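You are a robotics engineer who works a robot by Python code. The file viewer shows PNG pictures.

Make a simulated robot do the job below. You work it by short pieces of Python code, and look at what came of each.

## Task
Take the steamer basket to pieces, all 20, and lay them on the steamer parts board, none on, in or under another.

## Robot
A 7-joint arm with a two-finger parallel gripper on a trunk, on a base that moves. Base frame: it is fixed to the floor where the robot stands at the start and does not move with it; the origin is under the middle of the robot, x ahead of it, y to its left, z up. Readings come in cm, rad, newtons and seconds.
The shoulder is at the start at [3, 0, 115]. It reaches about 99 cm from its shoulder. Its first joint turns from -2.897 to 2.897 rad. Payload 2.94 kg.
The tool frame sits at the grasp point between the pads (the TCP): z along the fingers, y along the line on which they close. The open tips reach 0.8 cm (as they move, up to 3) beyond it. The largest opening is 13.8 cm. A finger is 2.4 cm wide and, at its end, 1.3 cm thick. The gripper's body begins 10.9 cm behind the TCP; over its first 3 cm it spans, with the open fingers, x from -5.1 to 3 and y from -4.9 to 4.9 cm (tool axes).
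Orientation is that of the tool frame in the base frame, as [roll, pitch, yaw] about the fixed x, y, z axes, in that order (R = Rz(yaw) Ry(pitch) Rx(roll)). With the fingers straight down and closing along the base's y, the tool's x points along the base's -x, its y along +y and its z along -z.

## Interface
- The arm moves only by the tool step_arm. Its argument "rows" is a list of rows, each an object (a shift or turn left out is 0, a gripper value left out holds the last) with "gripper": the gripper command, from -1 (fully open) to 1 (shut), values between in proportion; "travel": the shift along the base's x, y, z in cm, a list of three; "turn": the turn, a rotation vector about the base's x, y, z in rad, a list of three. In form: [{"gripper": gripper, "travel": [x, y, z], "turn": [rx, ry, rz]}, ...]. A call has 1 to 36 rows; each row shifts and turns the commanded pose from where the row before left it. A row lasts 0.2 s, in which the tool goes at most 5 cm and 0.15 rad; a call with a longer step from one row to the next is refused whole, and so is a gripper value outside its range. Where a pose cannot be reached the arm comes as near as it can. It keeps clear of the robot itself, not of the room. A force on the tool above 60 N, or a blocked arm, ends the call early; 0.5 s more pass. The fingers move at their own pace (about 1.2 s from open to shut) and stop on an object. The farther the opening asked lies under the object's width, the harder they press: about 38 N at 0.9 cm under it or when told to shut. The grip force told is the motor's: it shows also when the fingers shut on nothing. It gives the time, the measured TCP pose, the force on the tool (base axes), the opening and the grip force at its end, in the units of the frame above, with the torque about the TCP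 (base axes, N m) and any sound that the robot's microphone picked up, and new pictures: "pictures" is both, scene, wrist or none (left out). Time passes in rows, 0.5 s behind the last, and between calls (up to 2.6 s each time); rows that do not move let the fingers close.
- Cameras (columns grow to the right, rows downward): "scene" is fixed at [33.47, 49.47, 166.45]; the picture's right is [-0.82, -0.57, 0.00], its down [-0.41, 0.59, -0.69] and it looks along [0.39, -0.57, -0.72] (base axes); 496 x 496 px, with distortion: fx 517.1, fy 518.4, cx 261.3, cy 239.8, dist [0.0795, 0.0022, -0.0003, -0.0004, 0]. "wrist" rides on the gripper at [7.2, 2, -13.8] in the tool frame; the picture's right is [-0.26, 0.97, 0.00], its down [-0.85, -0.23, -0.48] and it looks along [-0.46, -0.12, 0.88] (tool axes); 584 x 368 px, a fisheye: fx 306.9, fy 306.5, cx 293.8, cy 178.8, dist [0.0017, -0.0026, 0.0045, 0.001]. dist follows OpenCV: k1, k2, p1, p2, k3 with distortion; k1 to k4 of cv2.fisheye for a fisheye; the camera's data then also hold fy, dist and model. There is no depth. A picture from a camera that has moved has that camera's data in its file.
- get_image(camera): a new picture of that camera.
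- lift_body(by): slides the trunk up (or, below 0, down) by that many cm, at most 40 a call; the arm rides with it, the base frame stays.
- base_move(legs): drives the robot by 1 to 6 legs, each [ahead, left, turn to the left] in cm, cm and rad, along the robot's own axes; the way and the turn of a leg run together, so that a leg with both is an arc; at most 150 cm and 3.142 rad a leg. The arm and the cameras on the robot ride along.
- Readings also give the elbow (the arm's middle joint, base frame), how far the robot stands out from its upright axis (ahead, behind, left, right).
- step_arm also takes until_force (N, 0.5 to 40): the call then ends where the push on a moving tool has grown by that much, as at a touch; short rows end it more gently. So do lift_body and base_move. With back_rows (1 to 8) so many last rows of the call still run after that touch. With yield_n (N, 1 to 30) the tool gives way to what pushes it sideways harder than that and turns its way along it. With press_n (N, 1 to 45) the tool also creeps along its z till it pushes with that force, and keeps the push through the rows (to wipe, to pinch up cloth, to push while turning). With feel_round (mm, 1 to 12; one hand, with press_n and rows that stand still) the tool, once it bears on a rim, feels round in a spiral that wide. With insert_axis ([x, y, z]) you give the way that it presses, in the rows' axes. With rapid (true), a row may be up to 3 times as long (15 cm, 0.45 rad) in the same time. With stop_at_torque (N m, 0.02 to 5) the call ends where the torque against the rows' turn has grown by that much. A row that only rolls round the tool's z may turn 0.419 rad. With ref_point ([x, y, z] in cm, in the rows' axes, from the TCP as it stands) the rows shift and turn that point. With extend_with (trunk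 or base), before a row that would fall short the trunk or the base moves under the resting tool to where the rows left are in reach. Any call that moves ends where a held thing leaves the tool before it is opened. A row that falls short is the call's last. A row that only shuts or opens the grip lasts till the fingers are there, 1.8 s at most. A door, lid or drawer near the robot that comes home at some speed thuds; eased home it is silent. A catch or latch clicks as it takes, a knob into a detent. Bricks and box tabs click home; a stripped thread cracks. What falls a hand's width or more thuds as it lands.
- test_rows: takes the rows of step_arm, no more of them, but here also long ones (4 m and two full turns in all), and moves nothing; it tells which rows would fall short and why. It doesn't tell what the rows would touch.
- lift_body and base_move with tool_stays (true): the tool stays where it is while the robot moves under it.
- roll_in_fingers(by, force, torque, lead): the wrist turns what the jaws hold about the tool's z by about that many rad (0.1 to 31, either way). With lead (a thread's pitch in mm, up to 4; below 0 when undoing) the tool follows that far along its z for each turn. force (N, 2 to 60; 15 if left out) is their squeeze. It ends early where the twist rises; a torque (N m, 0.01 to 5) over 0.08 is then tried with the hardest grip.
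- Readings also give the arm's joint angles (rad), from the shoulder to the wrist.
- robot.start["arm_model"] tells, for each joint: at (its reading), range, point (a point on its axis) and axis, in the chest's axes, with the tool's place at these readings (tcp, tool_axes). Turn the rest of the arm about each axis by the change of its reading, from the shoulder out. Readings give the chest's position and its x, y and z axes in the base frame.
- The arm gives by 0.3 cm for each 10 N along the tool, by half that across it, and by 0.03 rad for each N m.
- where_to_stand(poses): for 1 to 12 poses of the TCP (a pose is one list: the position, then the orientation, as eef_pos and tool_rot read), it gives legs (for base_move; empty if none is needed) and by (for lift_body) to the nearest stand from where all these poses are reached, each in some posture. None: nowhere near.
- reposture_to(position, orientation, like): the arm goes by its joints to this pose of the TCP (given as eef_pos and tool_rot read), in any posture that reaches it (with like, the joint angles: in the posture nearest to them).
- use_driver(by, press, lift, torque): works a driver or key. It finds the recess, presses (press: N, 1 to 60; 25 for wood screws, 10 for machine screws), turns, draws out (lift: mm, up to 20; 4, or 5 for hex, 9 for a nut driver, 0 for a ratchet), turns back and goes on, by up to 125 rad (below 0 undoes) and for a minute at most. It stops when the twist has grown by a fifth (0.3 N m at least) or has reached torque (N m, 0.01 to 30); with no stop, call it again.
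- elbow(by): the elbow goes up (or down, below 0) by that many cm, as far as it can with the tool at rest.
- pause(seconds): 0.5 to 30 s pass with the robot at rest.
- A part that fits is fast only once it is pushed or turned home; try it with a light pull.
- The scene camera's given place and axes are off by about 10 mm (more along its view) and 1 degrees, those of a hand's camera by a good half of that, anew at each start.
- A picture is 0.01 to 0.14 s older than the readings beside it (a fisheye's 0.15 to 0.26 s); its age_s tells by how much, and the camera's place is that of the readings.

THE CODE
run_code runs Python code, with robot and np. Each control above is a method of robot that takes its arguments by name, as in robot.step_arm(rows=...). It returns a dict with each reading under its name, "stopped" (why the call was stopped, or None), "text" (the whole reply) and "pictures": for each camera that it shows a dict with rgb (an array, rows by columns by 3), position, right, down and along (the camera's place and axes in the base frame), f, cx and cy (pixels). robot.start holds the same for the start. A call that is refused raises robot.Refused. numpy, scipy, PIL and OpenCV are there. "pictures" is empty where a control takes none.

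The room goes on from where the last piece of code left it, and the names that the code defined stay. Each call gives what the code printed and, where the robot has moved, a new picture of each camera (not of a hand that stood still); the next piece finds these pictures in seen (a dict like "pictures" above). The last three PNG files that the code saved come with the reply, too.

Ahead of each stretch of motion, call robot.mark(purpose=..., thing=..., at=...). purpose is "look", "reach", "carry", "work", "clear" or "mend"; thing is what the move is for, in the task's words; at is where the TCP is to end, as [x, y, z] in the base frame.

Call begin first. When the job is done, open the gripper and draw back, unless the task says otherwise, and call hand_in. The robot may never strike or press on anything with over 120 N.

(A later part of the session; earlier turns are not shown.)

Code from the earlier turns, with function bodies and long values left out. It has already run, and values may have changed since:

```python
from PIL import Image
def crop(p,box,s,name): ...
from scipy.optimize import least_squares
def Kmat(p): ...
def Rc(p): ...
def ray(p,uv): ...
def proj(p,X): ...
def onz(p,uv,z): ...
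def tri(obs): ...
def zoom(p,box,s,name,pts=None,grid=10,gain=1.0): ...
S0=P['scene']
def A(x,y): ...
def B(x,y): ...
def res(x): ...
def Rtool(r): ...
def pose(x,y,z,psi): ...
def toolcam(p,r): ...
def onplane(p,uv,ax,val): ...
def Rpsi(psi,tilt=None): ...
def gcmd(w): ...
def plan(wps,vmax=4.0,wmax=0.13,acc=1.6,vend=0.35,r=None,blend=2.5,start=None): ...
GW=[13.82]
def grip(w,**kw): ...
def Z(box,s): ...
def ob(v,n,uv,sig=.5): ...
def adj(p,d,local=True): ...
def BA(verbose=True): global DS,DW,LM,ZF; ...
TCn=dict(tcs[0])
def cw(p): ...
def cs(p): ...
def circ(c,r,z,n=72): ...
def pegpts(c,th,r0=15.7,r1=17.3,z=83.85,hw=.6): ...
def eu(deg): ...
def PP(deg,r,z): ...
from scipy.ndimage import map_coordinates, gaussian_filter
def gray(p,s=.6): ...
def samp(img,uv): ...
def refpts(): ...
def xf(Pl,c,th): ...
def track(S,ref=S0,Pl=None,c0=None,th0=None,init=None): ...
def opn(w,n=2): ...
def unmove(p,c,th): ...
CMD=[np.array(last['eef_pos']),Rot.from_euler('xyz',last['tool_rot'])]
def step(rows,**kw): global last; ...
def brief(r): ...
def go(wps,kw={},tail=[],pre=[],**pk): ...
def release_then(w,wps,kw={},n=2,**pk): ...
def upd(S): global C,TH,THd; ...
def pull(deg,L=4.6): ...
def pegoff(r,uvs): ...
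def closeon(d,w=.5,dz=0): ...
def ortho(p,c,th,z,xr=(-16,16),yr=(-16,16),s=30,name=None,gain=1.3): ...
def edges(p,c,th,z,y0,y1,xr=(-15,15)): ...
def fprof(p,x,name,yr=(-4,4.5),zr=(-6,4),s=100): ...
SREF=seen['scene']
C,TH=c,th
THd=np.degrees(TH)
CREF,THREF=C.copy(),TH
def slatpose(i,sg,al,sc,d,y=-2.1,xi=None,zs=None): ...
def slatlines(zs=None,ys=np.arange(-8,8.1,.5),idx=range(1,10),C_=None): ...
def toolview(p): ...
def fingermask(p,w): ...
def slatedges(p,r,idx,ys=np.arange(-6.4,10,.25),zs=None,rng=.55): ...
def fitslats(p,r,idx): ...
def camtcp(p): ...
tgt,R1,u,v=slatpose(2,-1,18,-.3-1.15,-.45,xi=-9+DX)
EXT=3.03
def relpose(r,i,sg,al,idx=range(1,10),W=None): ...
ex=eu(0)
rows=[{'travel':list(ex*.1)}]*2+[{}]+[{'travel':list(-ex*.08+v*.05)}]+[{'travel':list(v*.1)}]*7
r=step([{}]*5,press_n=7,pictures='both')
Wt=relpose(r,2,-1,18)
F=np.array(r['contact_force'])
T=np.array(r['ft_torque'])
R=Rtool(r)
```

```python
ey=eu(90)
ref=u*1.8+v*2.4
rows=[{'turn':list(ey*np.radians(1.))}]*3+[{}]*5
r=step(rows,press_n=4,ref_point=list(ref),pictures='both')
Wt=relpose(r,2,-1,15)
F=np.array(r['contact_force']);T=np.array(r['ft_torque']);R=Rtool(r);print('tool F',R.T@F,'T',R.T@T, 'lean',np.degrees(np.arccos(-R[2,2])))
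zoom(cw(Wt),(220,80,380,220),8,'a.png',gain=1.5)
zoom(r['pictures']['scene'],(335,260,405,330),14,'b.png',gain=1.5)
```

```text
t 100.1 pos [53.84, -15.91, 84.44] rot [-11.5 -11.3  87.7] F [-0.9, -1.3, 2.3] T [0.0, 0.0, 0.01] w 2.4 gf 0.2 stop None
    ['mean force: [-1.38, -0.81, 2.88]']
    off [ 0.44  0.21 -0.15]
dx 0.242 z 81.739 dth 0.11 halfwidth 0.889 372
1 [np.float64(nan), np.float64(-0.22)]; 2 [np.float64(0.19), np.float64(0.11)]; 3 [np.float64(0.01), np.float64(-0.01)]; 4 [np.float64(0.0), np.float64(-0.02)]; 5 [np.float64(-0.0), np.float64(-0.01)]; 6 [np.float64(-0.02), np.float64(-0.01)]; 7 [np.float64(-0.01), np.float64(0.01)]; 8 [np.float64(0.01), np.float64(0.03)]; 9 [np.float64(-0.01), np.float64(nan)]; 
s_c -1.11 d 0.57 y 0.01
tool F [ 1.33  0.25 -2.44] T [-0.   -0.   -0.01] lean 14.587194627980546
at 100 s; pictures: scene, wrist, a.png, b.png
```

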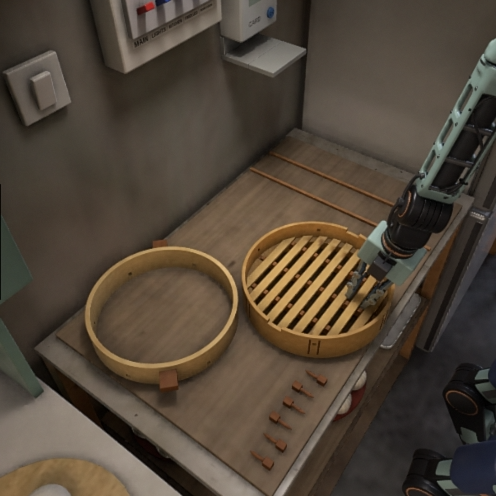

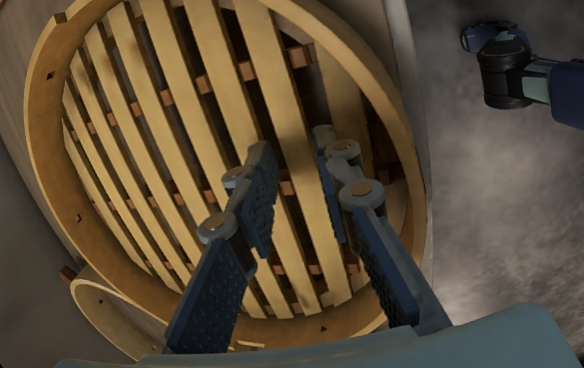

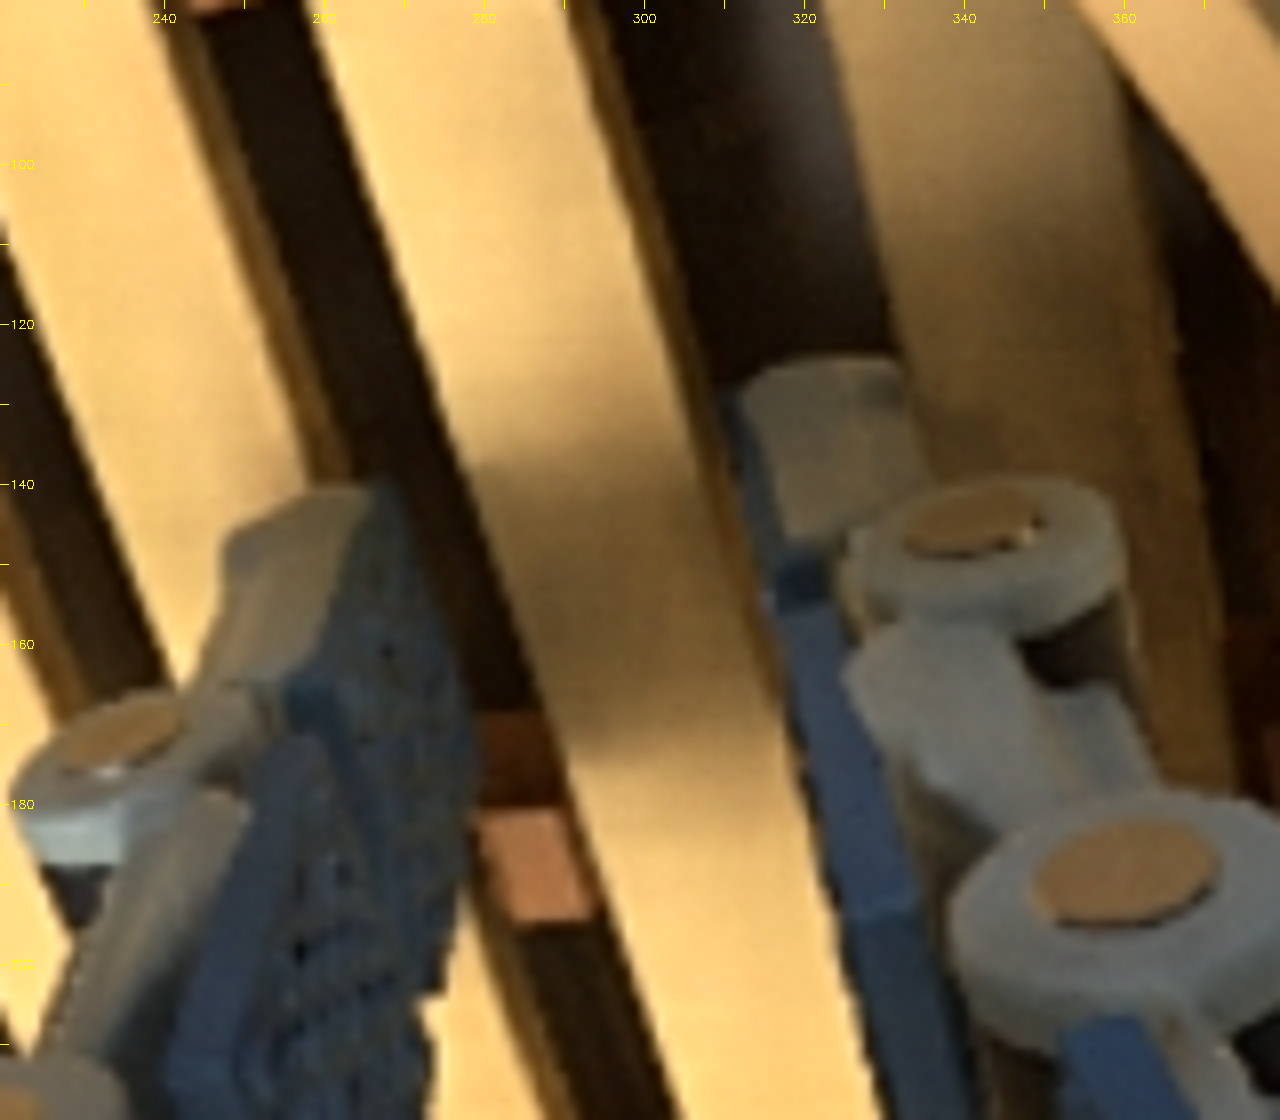

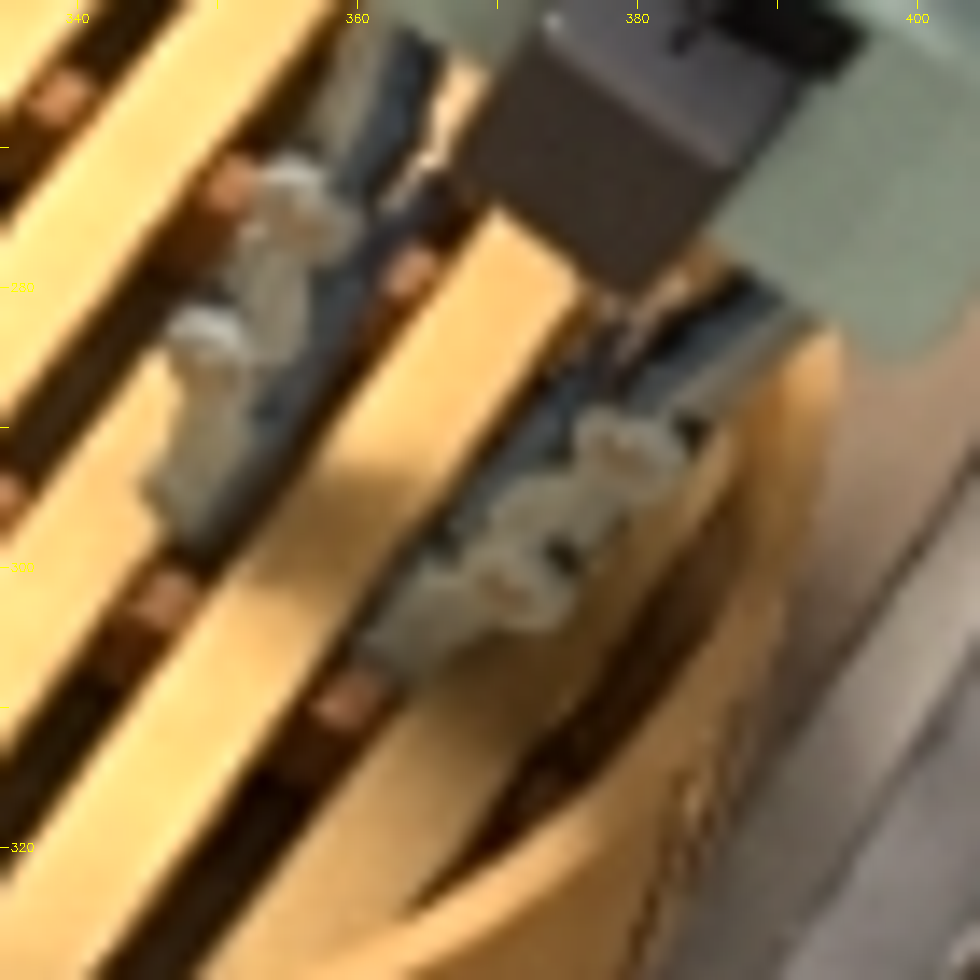

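```python
_,_,u,v=slatpose(2,-1,14.6,0,0)
GW[0]=1.5
r=step([{'travel':list(u*.1),'gripper':gcmd(2.0)},{'travel':list(u*.1),'gripper':gcmd(1.5)},{},{}],pictures='both')
Wt=relpose(r,2,-1,14.6)
zoom(cw(Wt),(220,80,380,220),8,'a.png',gain=1.5)
```

```text
t 101.0 pos [53.46, -16.0, 84.42] rot [-11.6 -11.2  87.8] F [-1.4, 0.5, 3.5] T [0.03, 0.02, 0.04] w 1.86 gf 11.6 stop None
    ['mean force: [-2.04, 0.76, 2.92]']
    off [-0.19 -0.1   0.03]
dx 0.109 z 81.800 dth 0.23 halfwidth 0.889 367
1 [np.float64(nan), np.float64(-0.19)]; 2 [np.float64(0.19), np.float64(0.1)]; 3 [np.float64(0.03), np.float64(-0.01)]; 4 [np.float64(0.0), np.float64(-0.02)]; 5 [np.float64(-0.0), np.float64(-0.01)]; 6 [np.float64(-0.0), np.float64(-0.02)]; 7 [np.float64(-0.01), np.float64(0.01)]; 8 [np.float64(0.0), np.float64(0.02)]; 9 [np.float64(-0.01), np.float64(nan)]; 
s_c -0.85 d 0.60 y -0.09
at 101 s; pictures: scene, wrist, a.png
```

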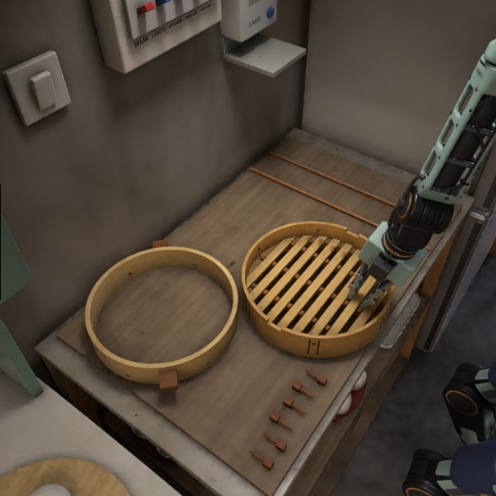

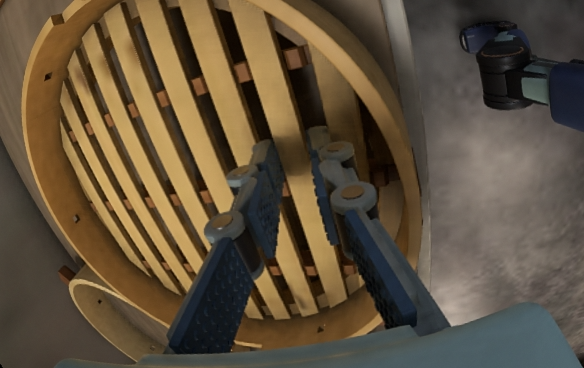

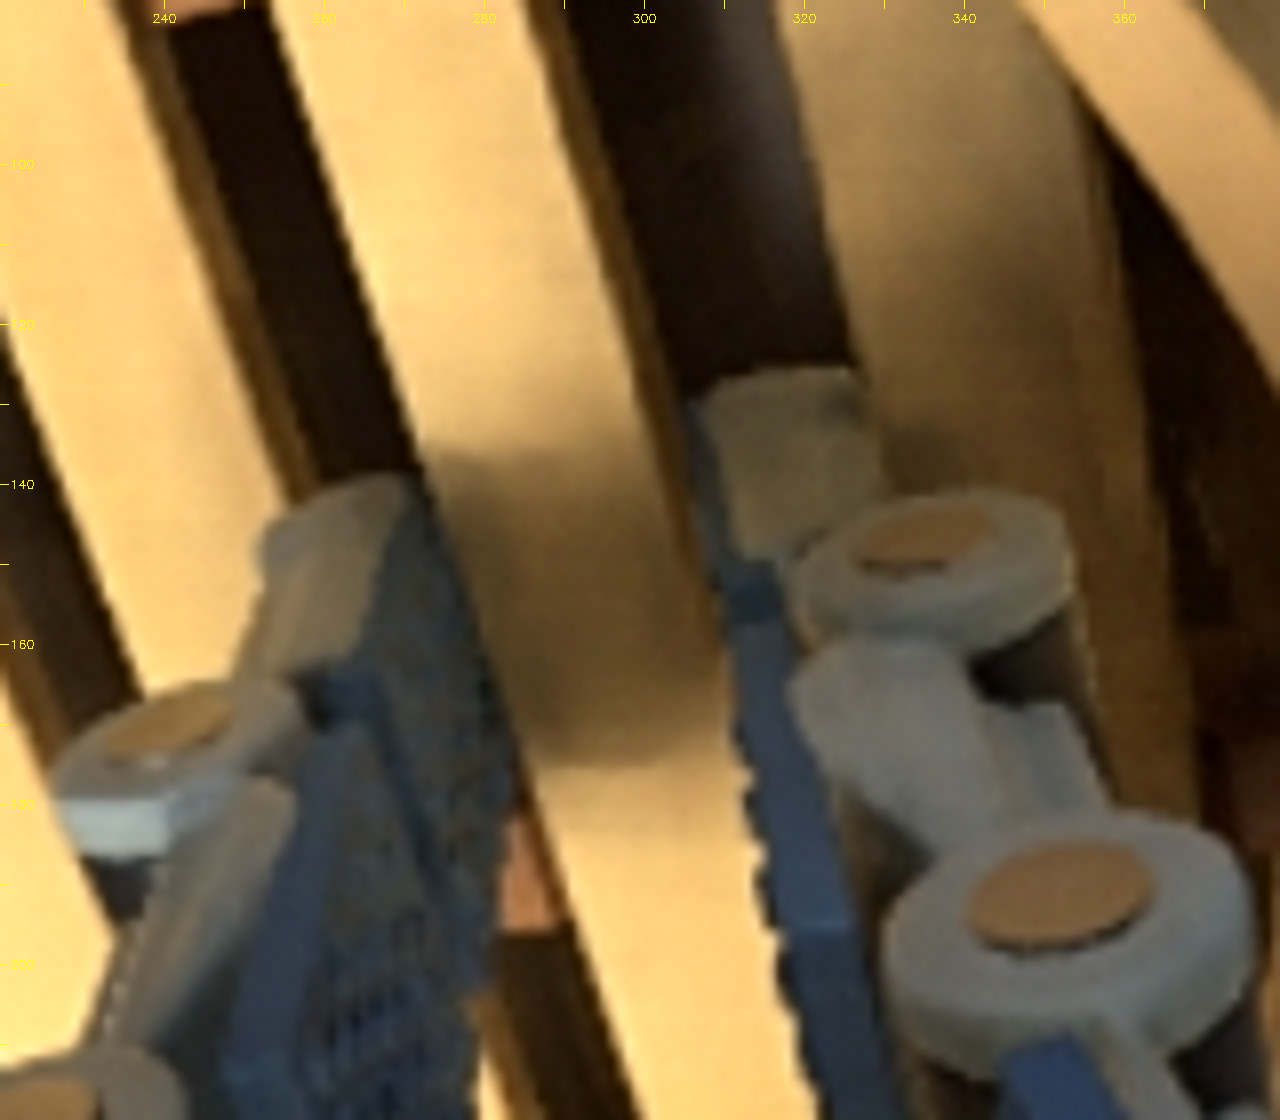

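```python
robot.mark(purpose='carry',thing='second slat',at=[88.5,-47.5,83])
r=step([{'travel':[0,0,z]} for z in(.2,.3,.4,.4,.3)],pictures='both')
zoom(r['pictures']['wrist'],(180,0,420,330),4,'a.png',gain=1.4)
zoom(r['pictures']['scene'],(305,240,405,345),10,'b.png',gain=1.4)
```

```text
t 102.4 pos [53.56, -16.02, 85.82] rot [-11.7 -11.2  87.7] F [0.2, -0.4, 0.0] T [0.03, -0.02, -0.01] w 1.79 gf 9.3 stop None
    off [-0.01 -0.08 -0.18]
at 102 s; pictures: scene, wrist, a.png, b.png
```

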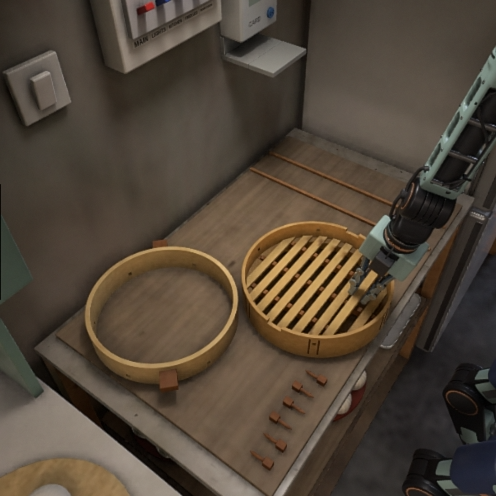

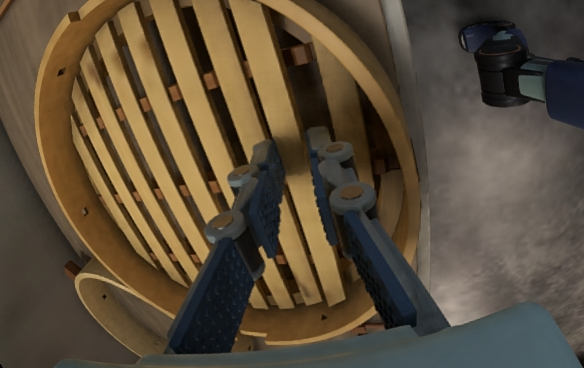

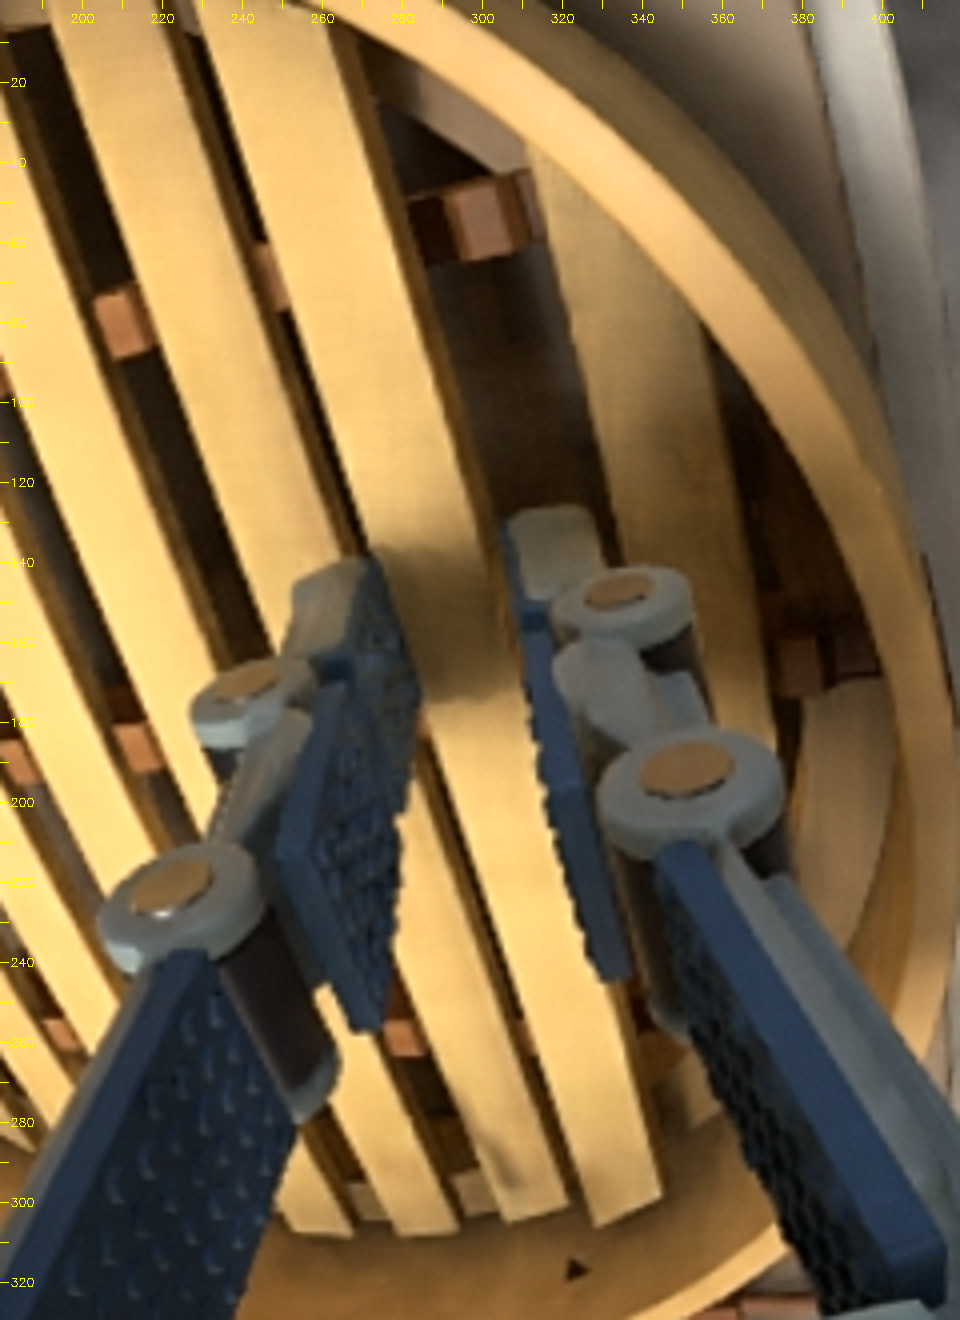

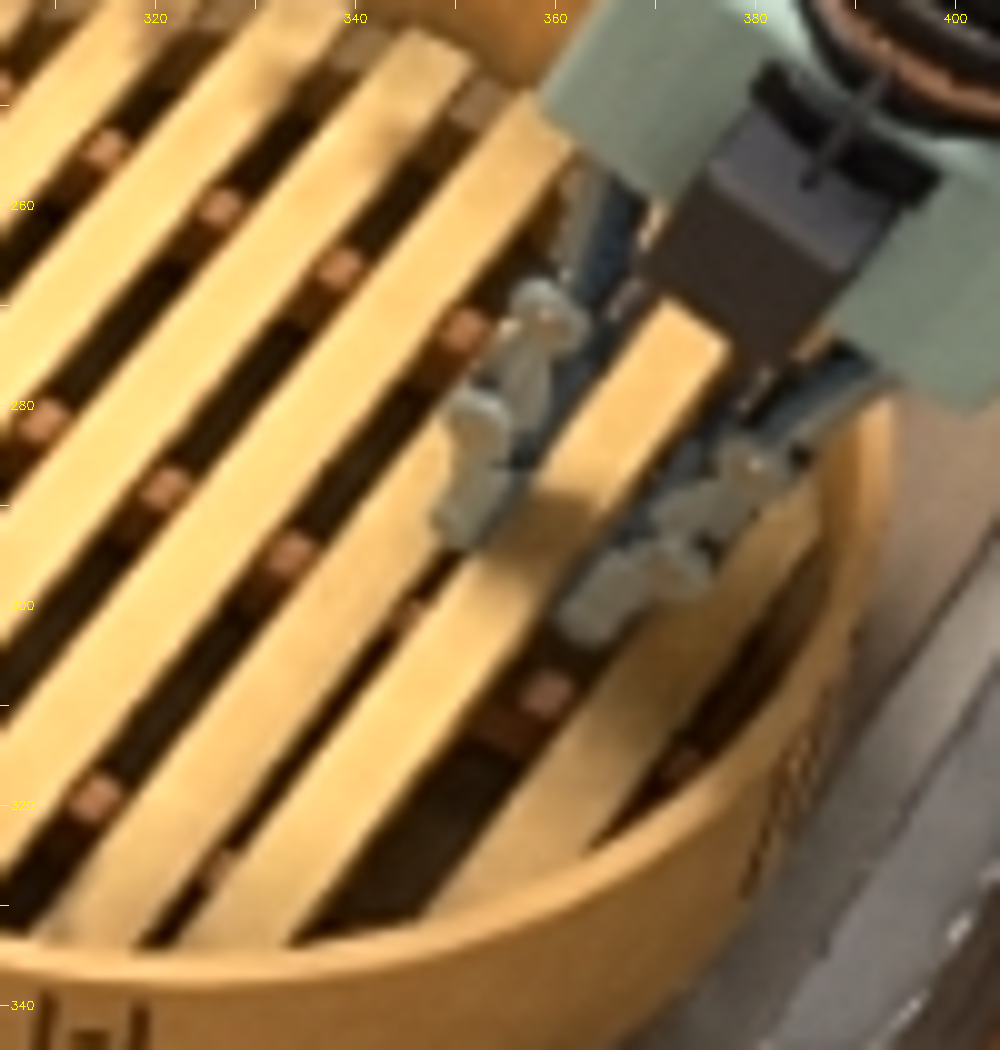

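```python
Wa=r['pictures']['wrist'];Wb=seen['wrist']
q=robot.pause(seconds=1.0);brief(q);Wc=robot.get_image(camera='wrist')['pictures']['wrist']
tc=adj(TCn,DW)
def prof(p,v,u0,u1):
    g=gaussian_filter(p['rgb'][...,1].astype(float),.6)[v-2:v+3,u0:u1].mean(0);d=np.gradient(g)
    from scipy.signal import find_peaks
    out=[]
    for sgn in(1,-1):
        for k in find_peaks(sgn*d,height=2.0)[0]:
            a,b,c=sgn*d[k-1:k+2];out.append(round(float(u0+k+.5*(a-c)/(a-2*b+c)),2)*sgn)
    return sorted(out,key=abs)
for W in(Wt,Wa,Wb,Wc): print(prof(W,110,252,312),prof(W,60,235,295),prof(W,270,305,350))
ims=[]
for W in(Wt,Wa,Wc):
    zoom(W,(255,115,320,195),7,'t.png',gain=1.5);ims.append(np.array(Image.open('t.png')))
Image.fromarray(np.hstack(ims)).save('a.png')
```

```text
t 103.4 pos [53.57, -16.01, 85.79] rot [-11.6 -11.2  87.7] F [1.0, 0.1, -0.2] T [-0.03, -0.01, 0.03] w 1.79 gf 8.6 stop None
    ['mean force: [0.13, 0.02, 0.05]']
[263.18, -286.79, -293.8, -298.59] [239.32, 241.37, 246.85, -278.79, -282.52, 285.6, 288.22] [305.75, -313.58, 317.03, -339.5, 343.69]
[-254.94, -259.58, 263.22, -267.79, -276.29, -292.66, -298.05] [-237.94, 246.81, -277.79, -283.53] [-310.74, 316.28, -337.75, -341.68]
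[-254.96, -259.57, 263.22, -267.84, -292.67, -298.01] [-237.95, 246.81, -277.79, -283.44] [-310.73, 316.27, -337.73, -341.91]
[-255.26, -259.71, 263.27, -267.82, -292.7, -298.43] [-238.18, 246.9, -277.76, -283.66] [-311.05, 316.04, -337.53, -341.81]
at 103 s; pictures: scene, wrist, t.png, a.png
```

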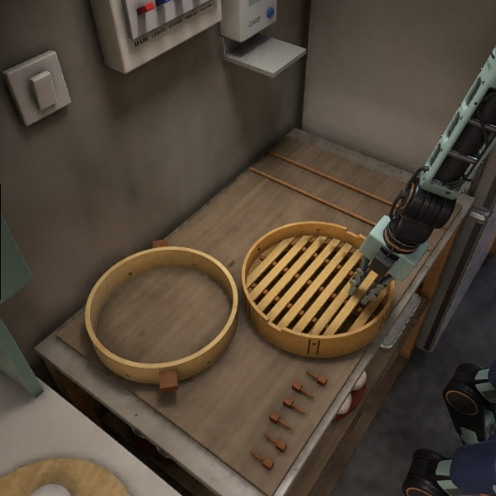

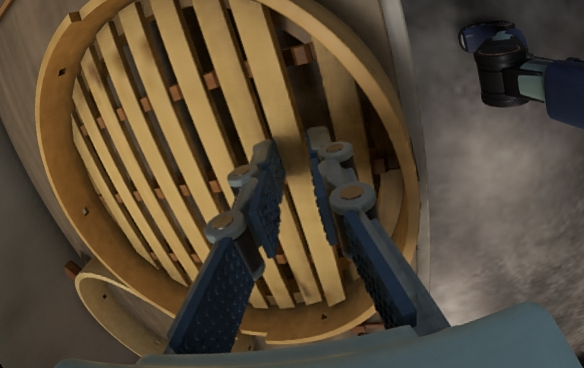

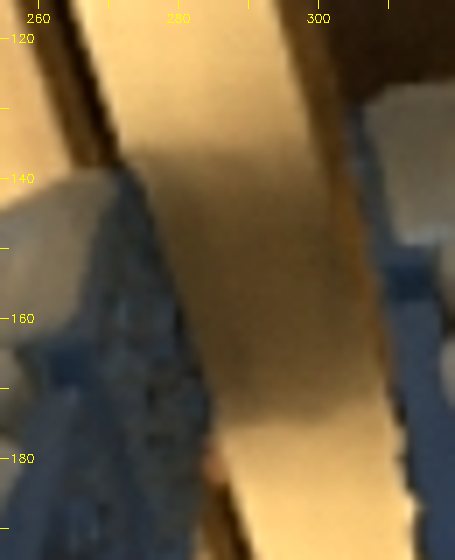

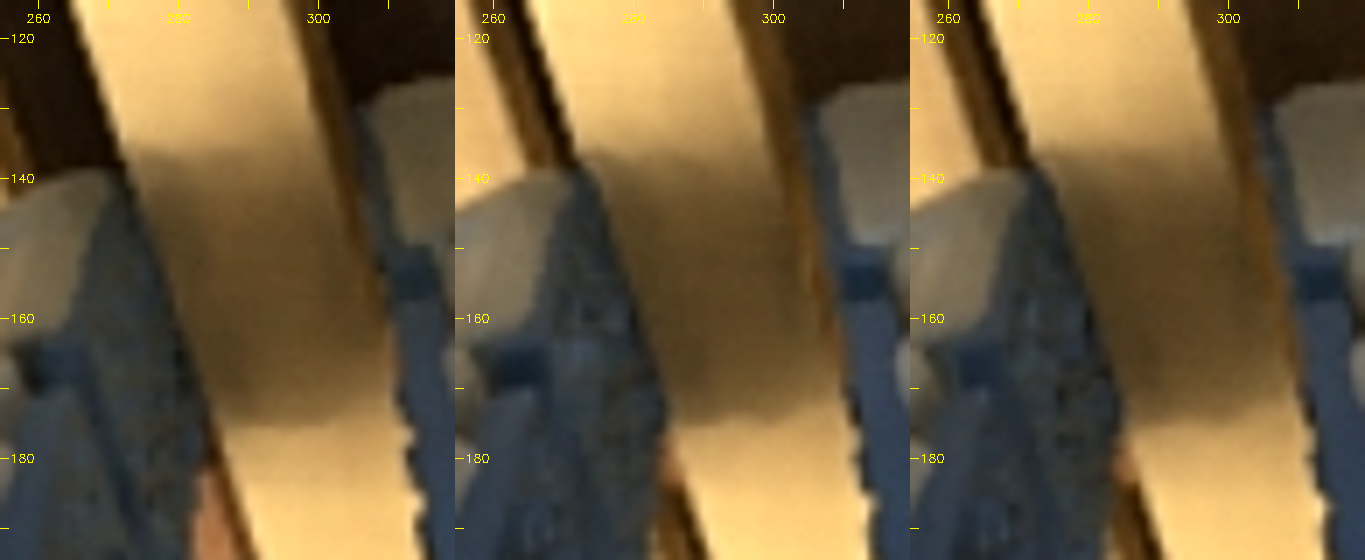

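```python
BT=onz(cs(S0),[(445,225.3),(269,152),(429.5,248),(249.5,168)],79.55);print(BT)
mid0=(BT[0]+BT[2])/2;mid1=(BT[1]+BT[3])/2;RTH=np.arctan2(*(mid1-mid0)[1::-1]);print(np.degrees(RTH))
def rackpose(x,sg,al,sc,d,y=-2.1,ztop=80.15):
    al=np.radians(al);ex=np.array([np.cos(RTH),np.sin(RTH),0]);ey=np.array([-ex[1],ex[0],0])
    c=mid0+(mid1-mid0)*(x-mid0[0])/(mid1[0]-mid0[0]);c[2]=ztop
    edge=c+ex*sg*.9+ey*y
    u=sg*np.cos(al)*ex+[0,0,-np.sin(al)];v=-sg*np.sin(al)*ex+[0,0,-np.cos(al)]
    return edge+u*sc+v*(d-EXT),Rpsi(90+np.degrees(RTH),ey*sg*al),u,v
pt,Rt,u,v=rackpose(88,-1,19,-.66,.69);print(pt)
p=CMD[0].copy()
wps=[(p+[1,0,4.8],),(np.r_[pt[:2]+[-3,3],p[2]+4.8],Rt),(pt+[0,0,3],),(pt+[0,0,.9],)]
rows,_=plan(wps,start=CMD,vmax=3,acc=.8,vend=.2);print(len(rows),robot.test_rows(rows=rows+[{'travel':[0,0,-1]}])['text'])
robot.mark(purpose='carry',thing='second slat',at=list(pt))
r=go(wps,vmax=3,acc=.8,vend=.2,kw=dict(pictures='both'))
zoom(r['pictures']['wrist'],(150,0,450,340),3,'a.png',gain=1.4)
zoom(r['pictures']['scene'],(220,20,440,240),5,'b.png',gain=1.4)
```

```text
[[ 47.59 -49.04  79.55]
 [ 98.58 -49.85  79.55]
 [ 47.8  -39.95  79.55]
 [ 98.99 -40.94  79.55]]
-1.0104717017449543
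[ 86.93 -47.29  82.58]
23 every row is in reach
t 108.2 pos [87.11, -47.45, 83.34] rot [-14.9 -14.7  88.1] F [-0.3, -1.0, -0.3] T [0.02, 0.02, 0.01] w 1.79 gf 9.5 stop None
    off [ 0.18 -0.16 -0.14]
at 108 s; pictures: scene, wrist, a.png, b.png
```

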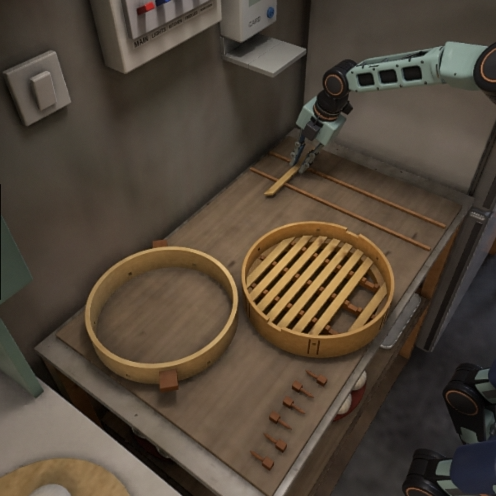

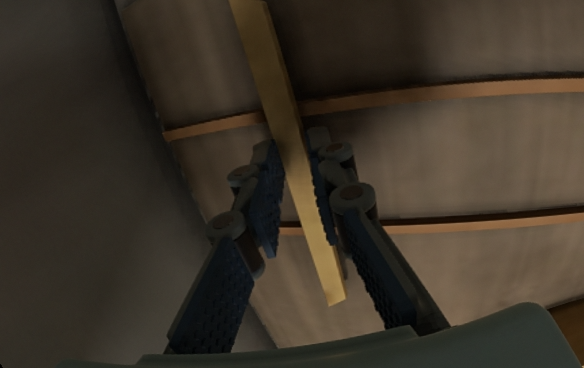

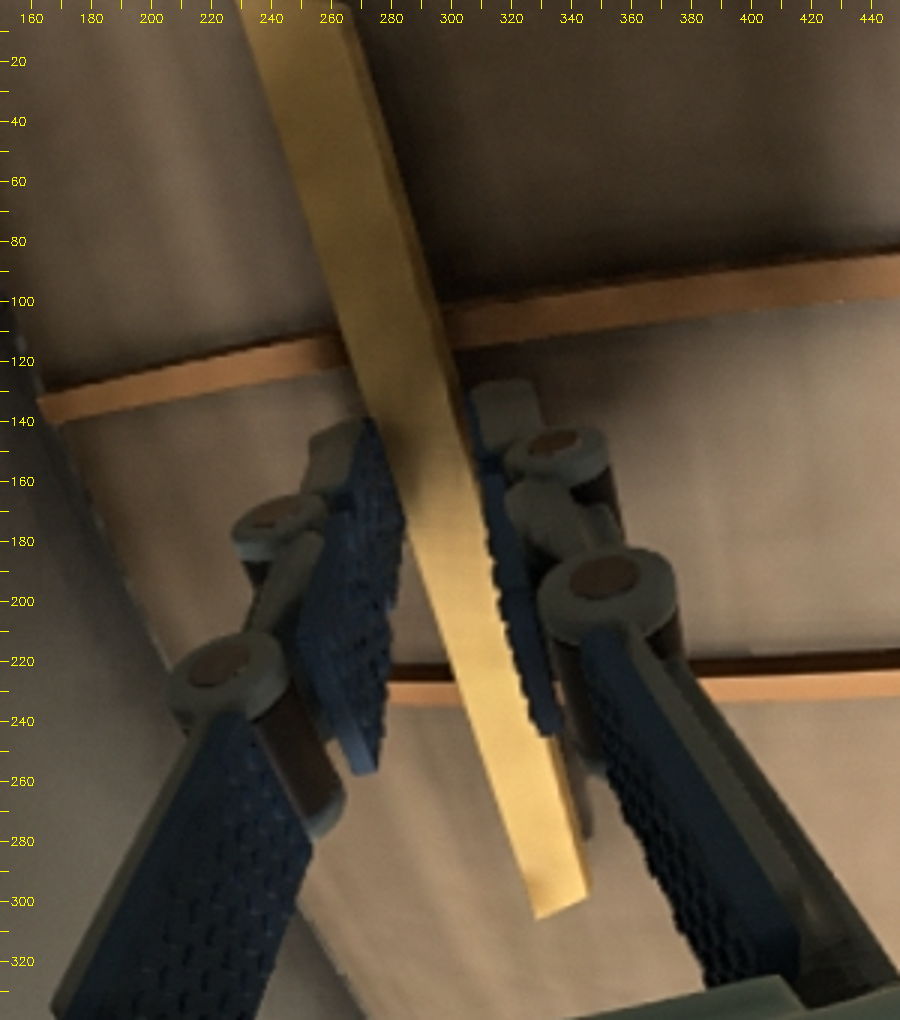

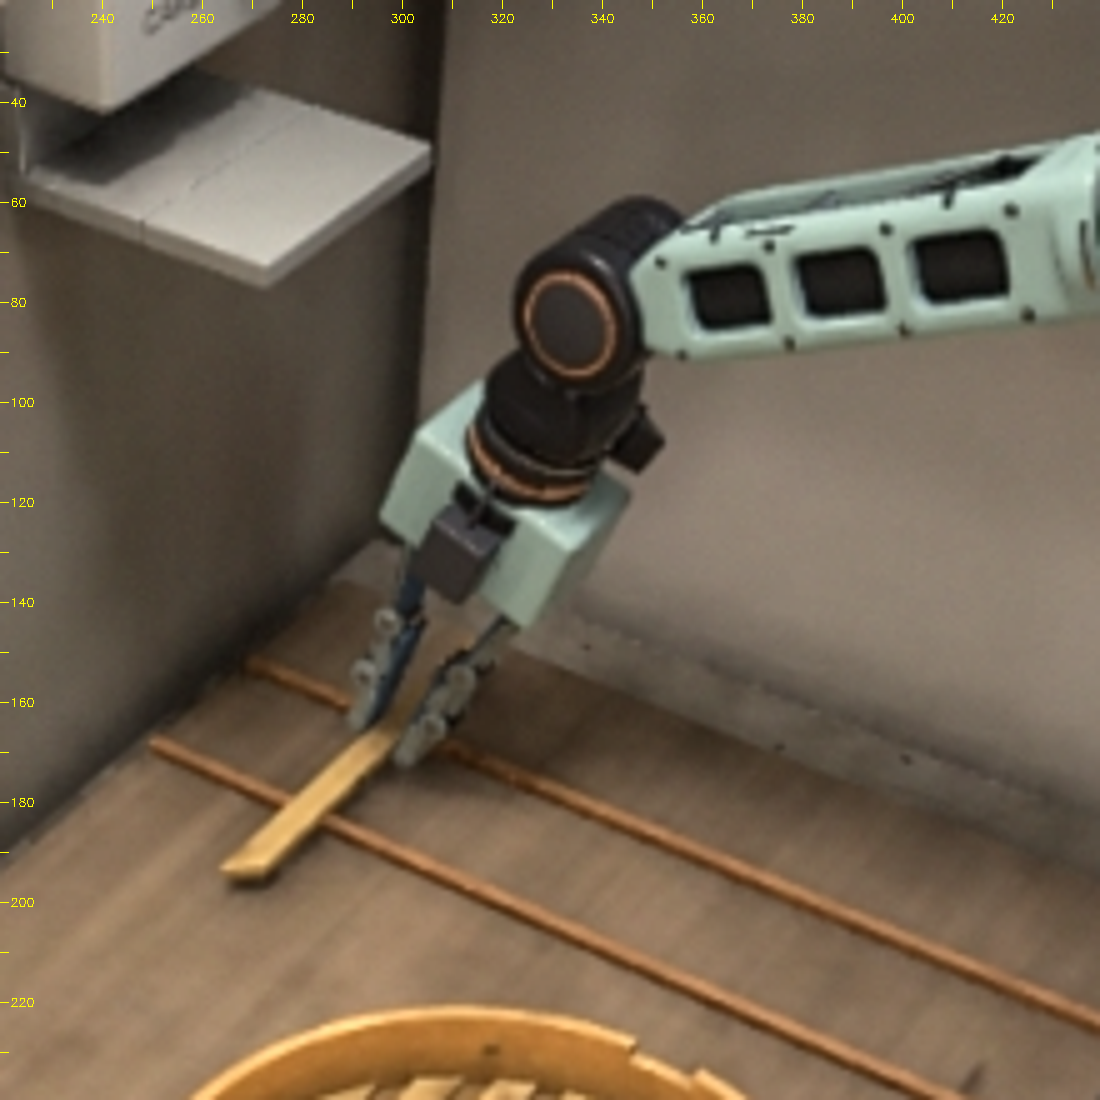

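```python
W6=seen['wrist']
print(onz(cw(W6),[(300,111),(440,92),(285,230),(440,227)],79.55))
r=step([{'travel':[0,0,-.15]}]*9,until_force=2.5,pictures='both')
print(pt,camtcp(r['pictures']['wrist'])[0])
zoom(r['pictures']['wrist'],(150,0,450,340),3,'a.png',gain=1.8)
```

```text
[[ 87.37 -49.49  79.55]
 [ 79.54 -49.4   79.55]
 [ 91.23 -40.73  79.55]
 [ 80.06 -40.49  79.55]]
t 109.8 pos [86.87, -47.4, 82.92] rot [-15.  -14.8  88.1] F [-0.5, -0.2, 0.6] T [0.0, -0.01, 0.01] w 1.79 gf 9.3 stop stopped in row 5: the force on the tool changed by as much as was asked; the commanded pose now lies on the row's line, as far along as the tool got
    off [-0.13 -0.05  0.85]
[ 86.93 -47.29  82.58] [ 87.   -47.52  82.91]
at 110 s; pictures: scene, wrist, a.png
```

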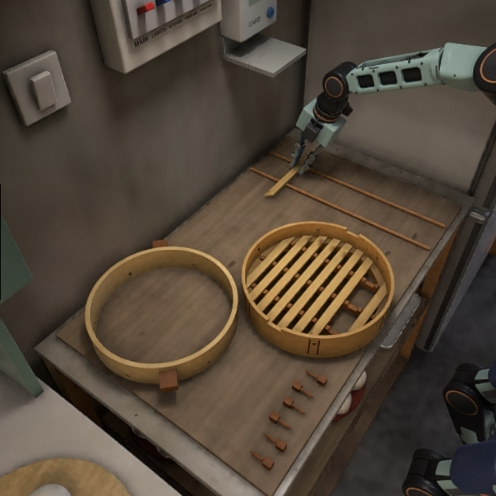

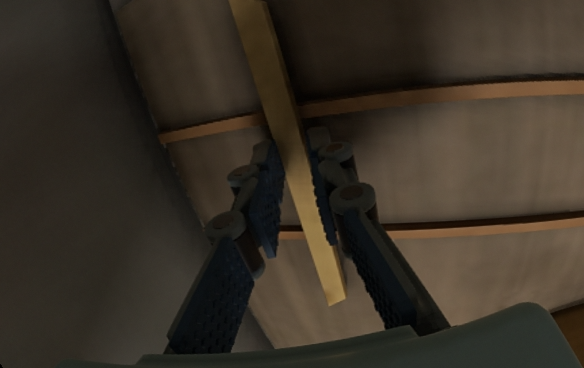

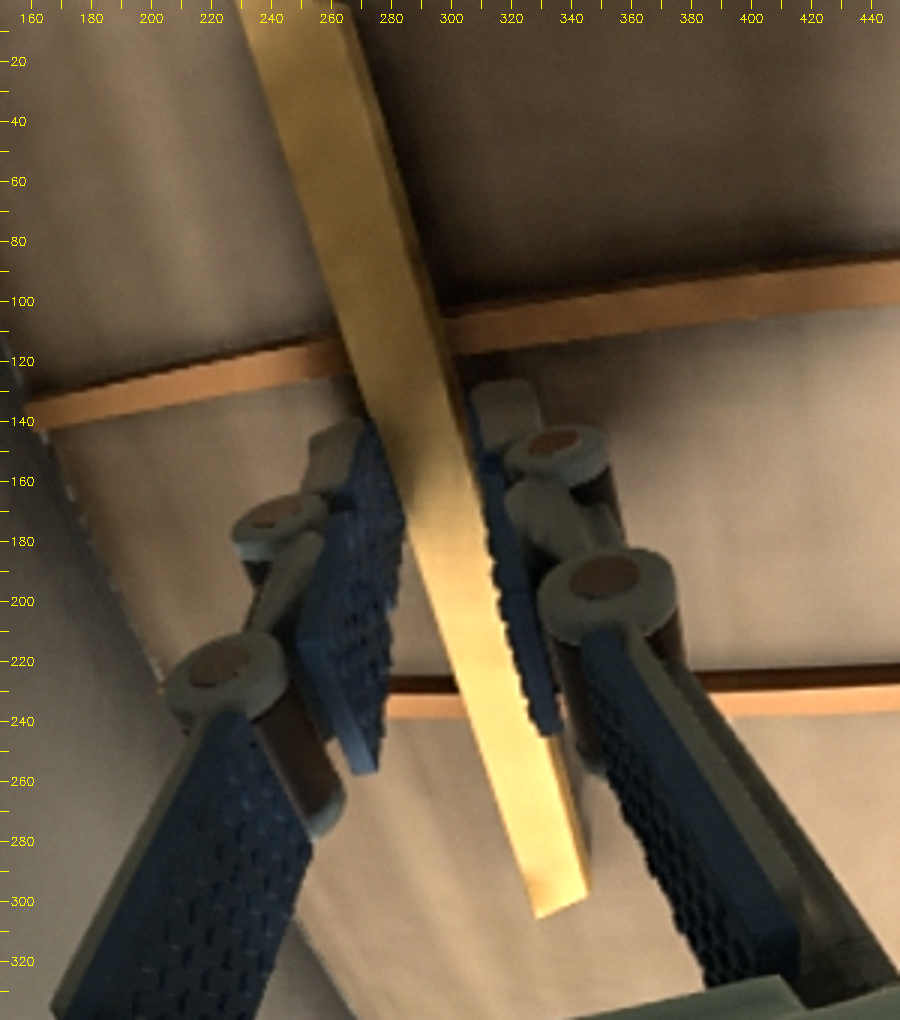

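```python
ZS=81.8;EXT=3.22;AL=22
gg=np.mgrid[0:13:.25,-11:11:.25].reshape(2,-1).T;gg=gg[np.hypot(*gg.T)<12.5]
RIM=np.concatenate([circ((0,0),rr,85.4,240) for rr in np.arange(14.6,16.1,.15)]+[circ((0,0),15.6,z,240)[25:125] for z in np.arange(78.4,85,.25)])
def updrim(S):
    global C,TH,THd
    c,th,e=track(S,ref=SREF,Pl=RIM,c0=CREF,th0=THREF);C,TH=c,th;THd=np.degrees(th);print('basket',C,round(THd,2),round(e,1))
print(track(seen['scene'],ref=SREF,Pl=np.c_[gg,np.full(len(gg),81.6)],c0=CREF,th0=THREF));updrim(seen['scene'])
def dcon(al): return 3.0*np.sin(np.radians(al))
def scen(al): a=np.radians(al);return (.6*np.sin(a)-1.8*np.cos(a))/2
def to_slat(i,w0=2.3,sg=-1,al=AL,w=2.65):
    pg,Rg,u,v=slatpose(i,sg,al,scen(al),dcon(al))
    p=CMD[0].copy();zc=90.0
    robot.mark(purpose='reach',thing=f'slat {i} from the near side',at=list(pg))
    return release_then(w0,[(np.r_[p[:2],zc],None,w0),(np.r_[pg[:2],zc],Rg,w),(pg+[0,0,.6],None,w)],vend=.2,kw=dict(pictures='both'))
def measure(r,i,sg=-1,al=AL):
    W=robot.get_image(camera='wrist')['pictures']['wrist']
    E=slatedges(W,r,[i],rng=.6);cam=cw(W);out={}
    for s in(-1,1):
        L=[e for e in E if e[1]==s]
        if len(L)>3:
            X=onz(cam,[e[3] for e in L],ZS);xx=(X[:,:2]-C)@eu(0)[:2]-3*(i-5)-s*.89;yy=(X[:,:2]-C)@eu(90)[:2]
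            k=least_squares(lambda q:q[0]+q[1]*(yy+2.1)-xx,[np.median(xx),0],loss='cauchy',f_scale=.04).x;out[s]=(round(k[0],2),round(np.degrees(k[1]),2),len(L))
    dx=np.mean([o[0] for o in out.values()])
    e0,_,u,v=slatpose(i,sg,al,0,0,xi=3*(i-5)+dx);q=camtcp(W)[0]
    print(out,'s_c %.2f (want %.2f) d %.2f (want %.2f) y %.2f'%((q-e0)@u,scen(al),(q-e0)@v,dcon(al),(q-e0)@eu(90)))
    return slatpose(i,sg,al,scen(al),dcon(al),xi=3*(i-5)+dx)[0]-q,W
r=to_slat(3);dl,W=measure(r,3);print(dl)
zoom(cw(W),(200,60,400,230),6,'a.png',pts=slatlines(idx=[3,4]),gain=1.4)
zoom(r['pictures']['scene'],(240,120,400,240),6,'b.png',gain=1.4)
```

```text
(array([ 63.26, -14.26]), np.float64(-0.02778282391769755), np.float64(1.4172953769249759))
basket [ 63.22 -14.21] -1.78 1.8
t 114.4 pos [56.18, -16.14, 84.7] rot [-17.4 -16.9  86.8] F [-0.8, -0.7, -0.2] T [0.01, 0.02, -0.02] w 2.61 gf 0.0 stop None
    off [ 0.03 -0.05  0.09]
{-1: (np.float64(0.25), np.float64(-1.01), 8), 1: (np.float64(0.25), np.float64(-0.35), 31)} s_c -0.95 (want -0.72) d 0.52 (want 1.12) y -0.12
[ 0.02  0.12 -0.64]
at 114 s; pictures: scene, wrist, a.png, b.png
```

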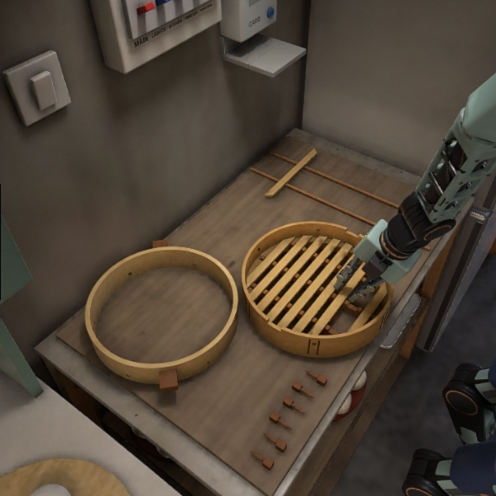

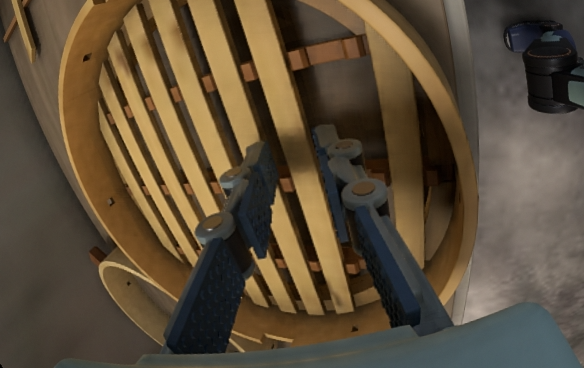

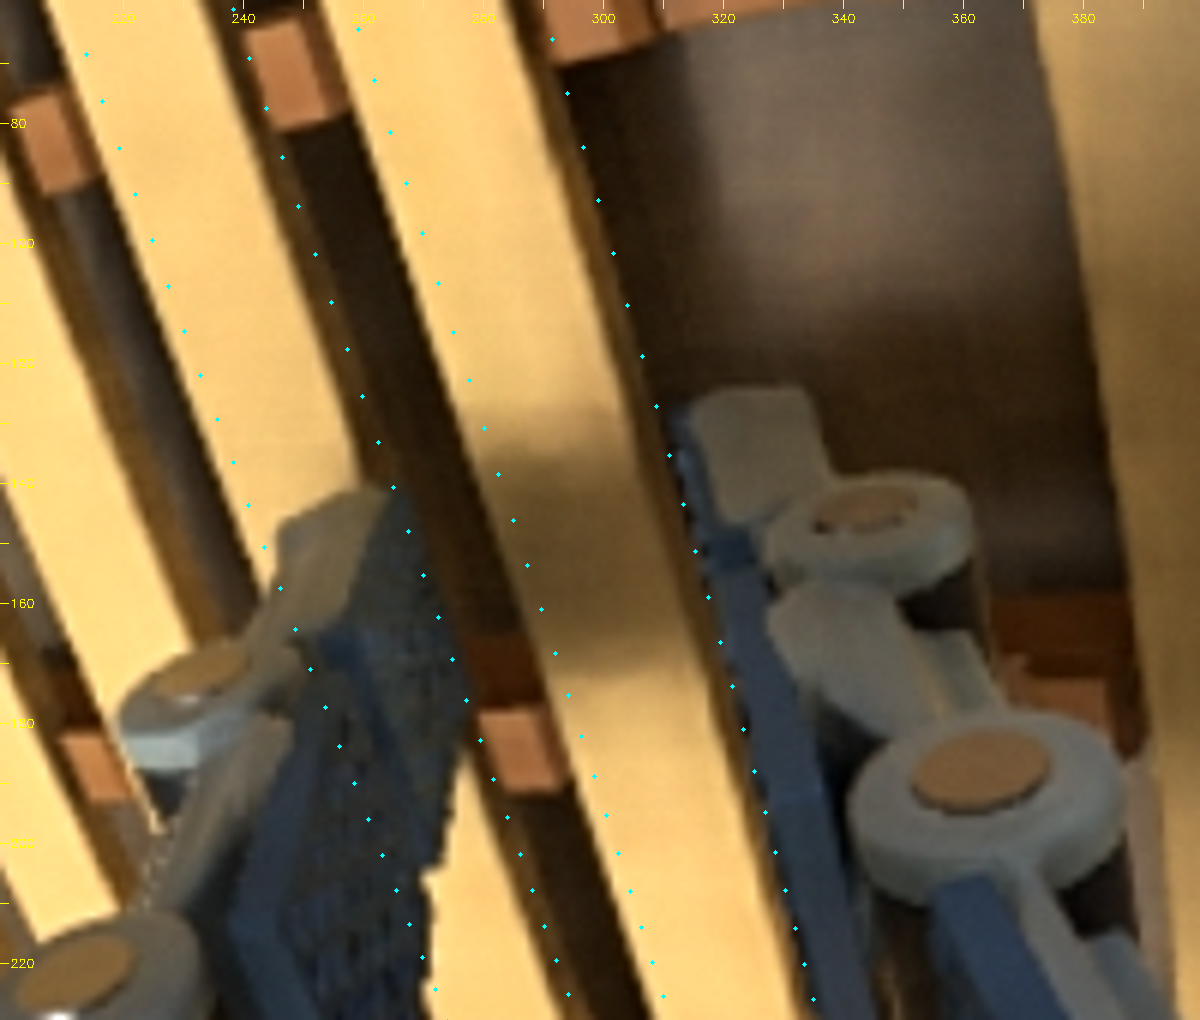

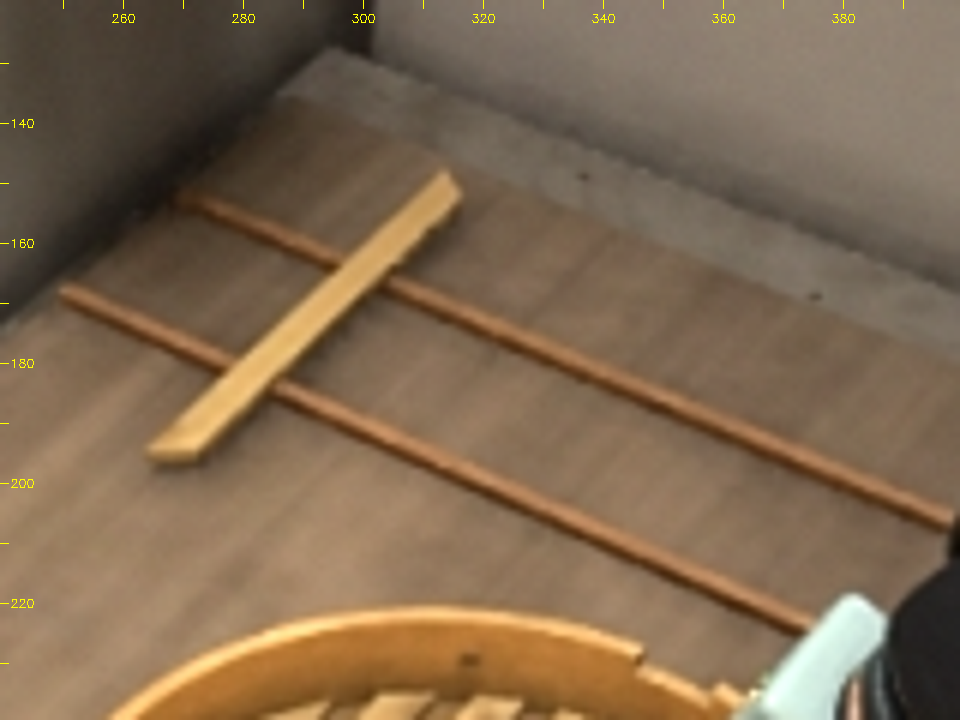

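```python
def sink(dl,extra=.3,F=2.5):
    n=3;rows=[{'travel':list(dl*f)} for f in(.35,.3,.2,.15)]+[{'travel':[0,0,-.1]}]*int(extra/.1+.5)
    return step(rows,until_force=F)
def pinch(w=1.4,shift=np.zeros(3)):
    GW[0]=w;return step([{'travel':list(shift),'gripper':gcmd(w)},{},{}])
TH=np.radians(-1.55);THd=-1.55
r=sink(dl);dl2,W=measure(r,3)
r=pinch()
robot.mark(purpose='carry',thing='slat 3 from the near side',at=[84,-47.3,82.8])
r=step([{'travel':[0,0,z]} for z in(.2,.3,.4,.4,.3)],pictures='both')
zoom(r['pictures']['wrist'],(180,0,420,330),4,'a.png',gain=1.4)
```

```text
t 116.3 pos [56.18, -15.89, 84.03] rot [-17.4 -16.9  86.8] F [0.3, 1.0, 0.1] T [0.0, -0.03, -0.01] w 2.61 gf 0.2 stop stopped in row 7: the force on the tool changed by as much as was asked; the commanded pose now lies on the row's line, as far along as the tool got
    off [0.   0.1  0.32]
{-1: (np.float64(0.29), np.float64(0.3), 9), 1: (np.float64(0.26), np.float64(0.05), 30)} s_c -0.67 (want -0.72) d 0.92 (want 1.12) y 0.21
t 117.2 pos [56.19, -15.89, 84.03] rot [-17.4 -16.8  86.9] F [1.2, 1.3, -0.2] T [-0.03, 0.01, -0.02] w 1.83 gf 12.7 stop None
    ['mean force: [-0.25, 0.14, 0.14]']
    off [0.01 0.   0.  ]
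t 118.5 pos [56.22, -15.92, 85.61] rot [-17.4 -16.9  86.8] F [0.2, -0.3, 0.4] T [0.01, 0.03, 0.01] w 1.83 gf 13.1 stop None
    off [ 0.04 -0.03 -0.02]
at 118 s; pictures: scene, wrist, a.png
```

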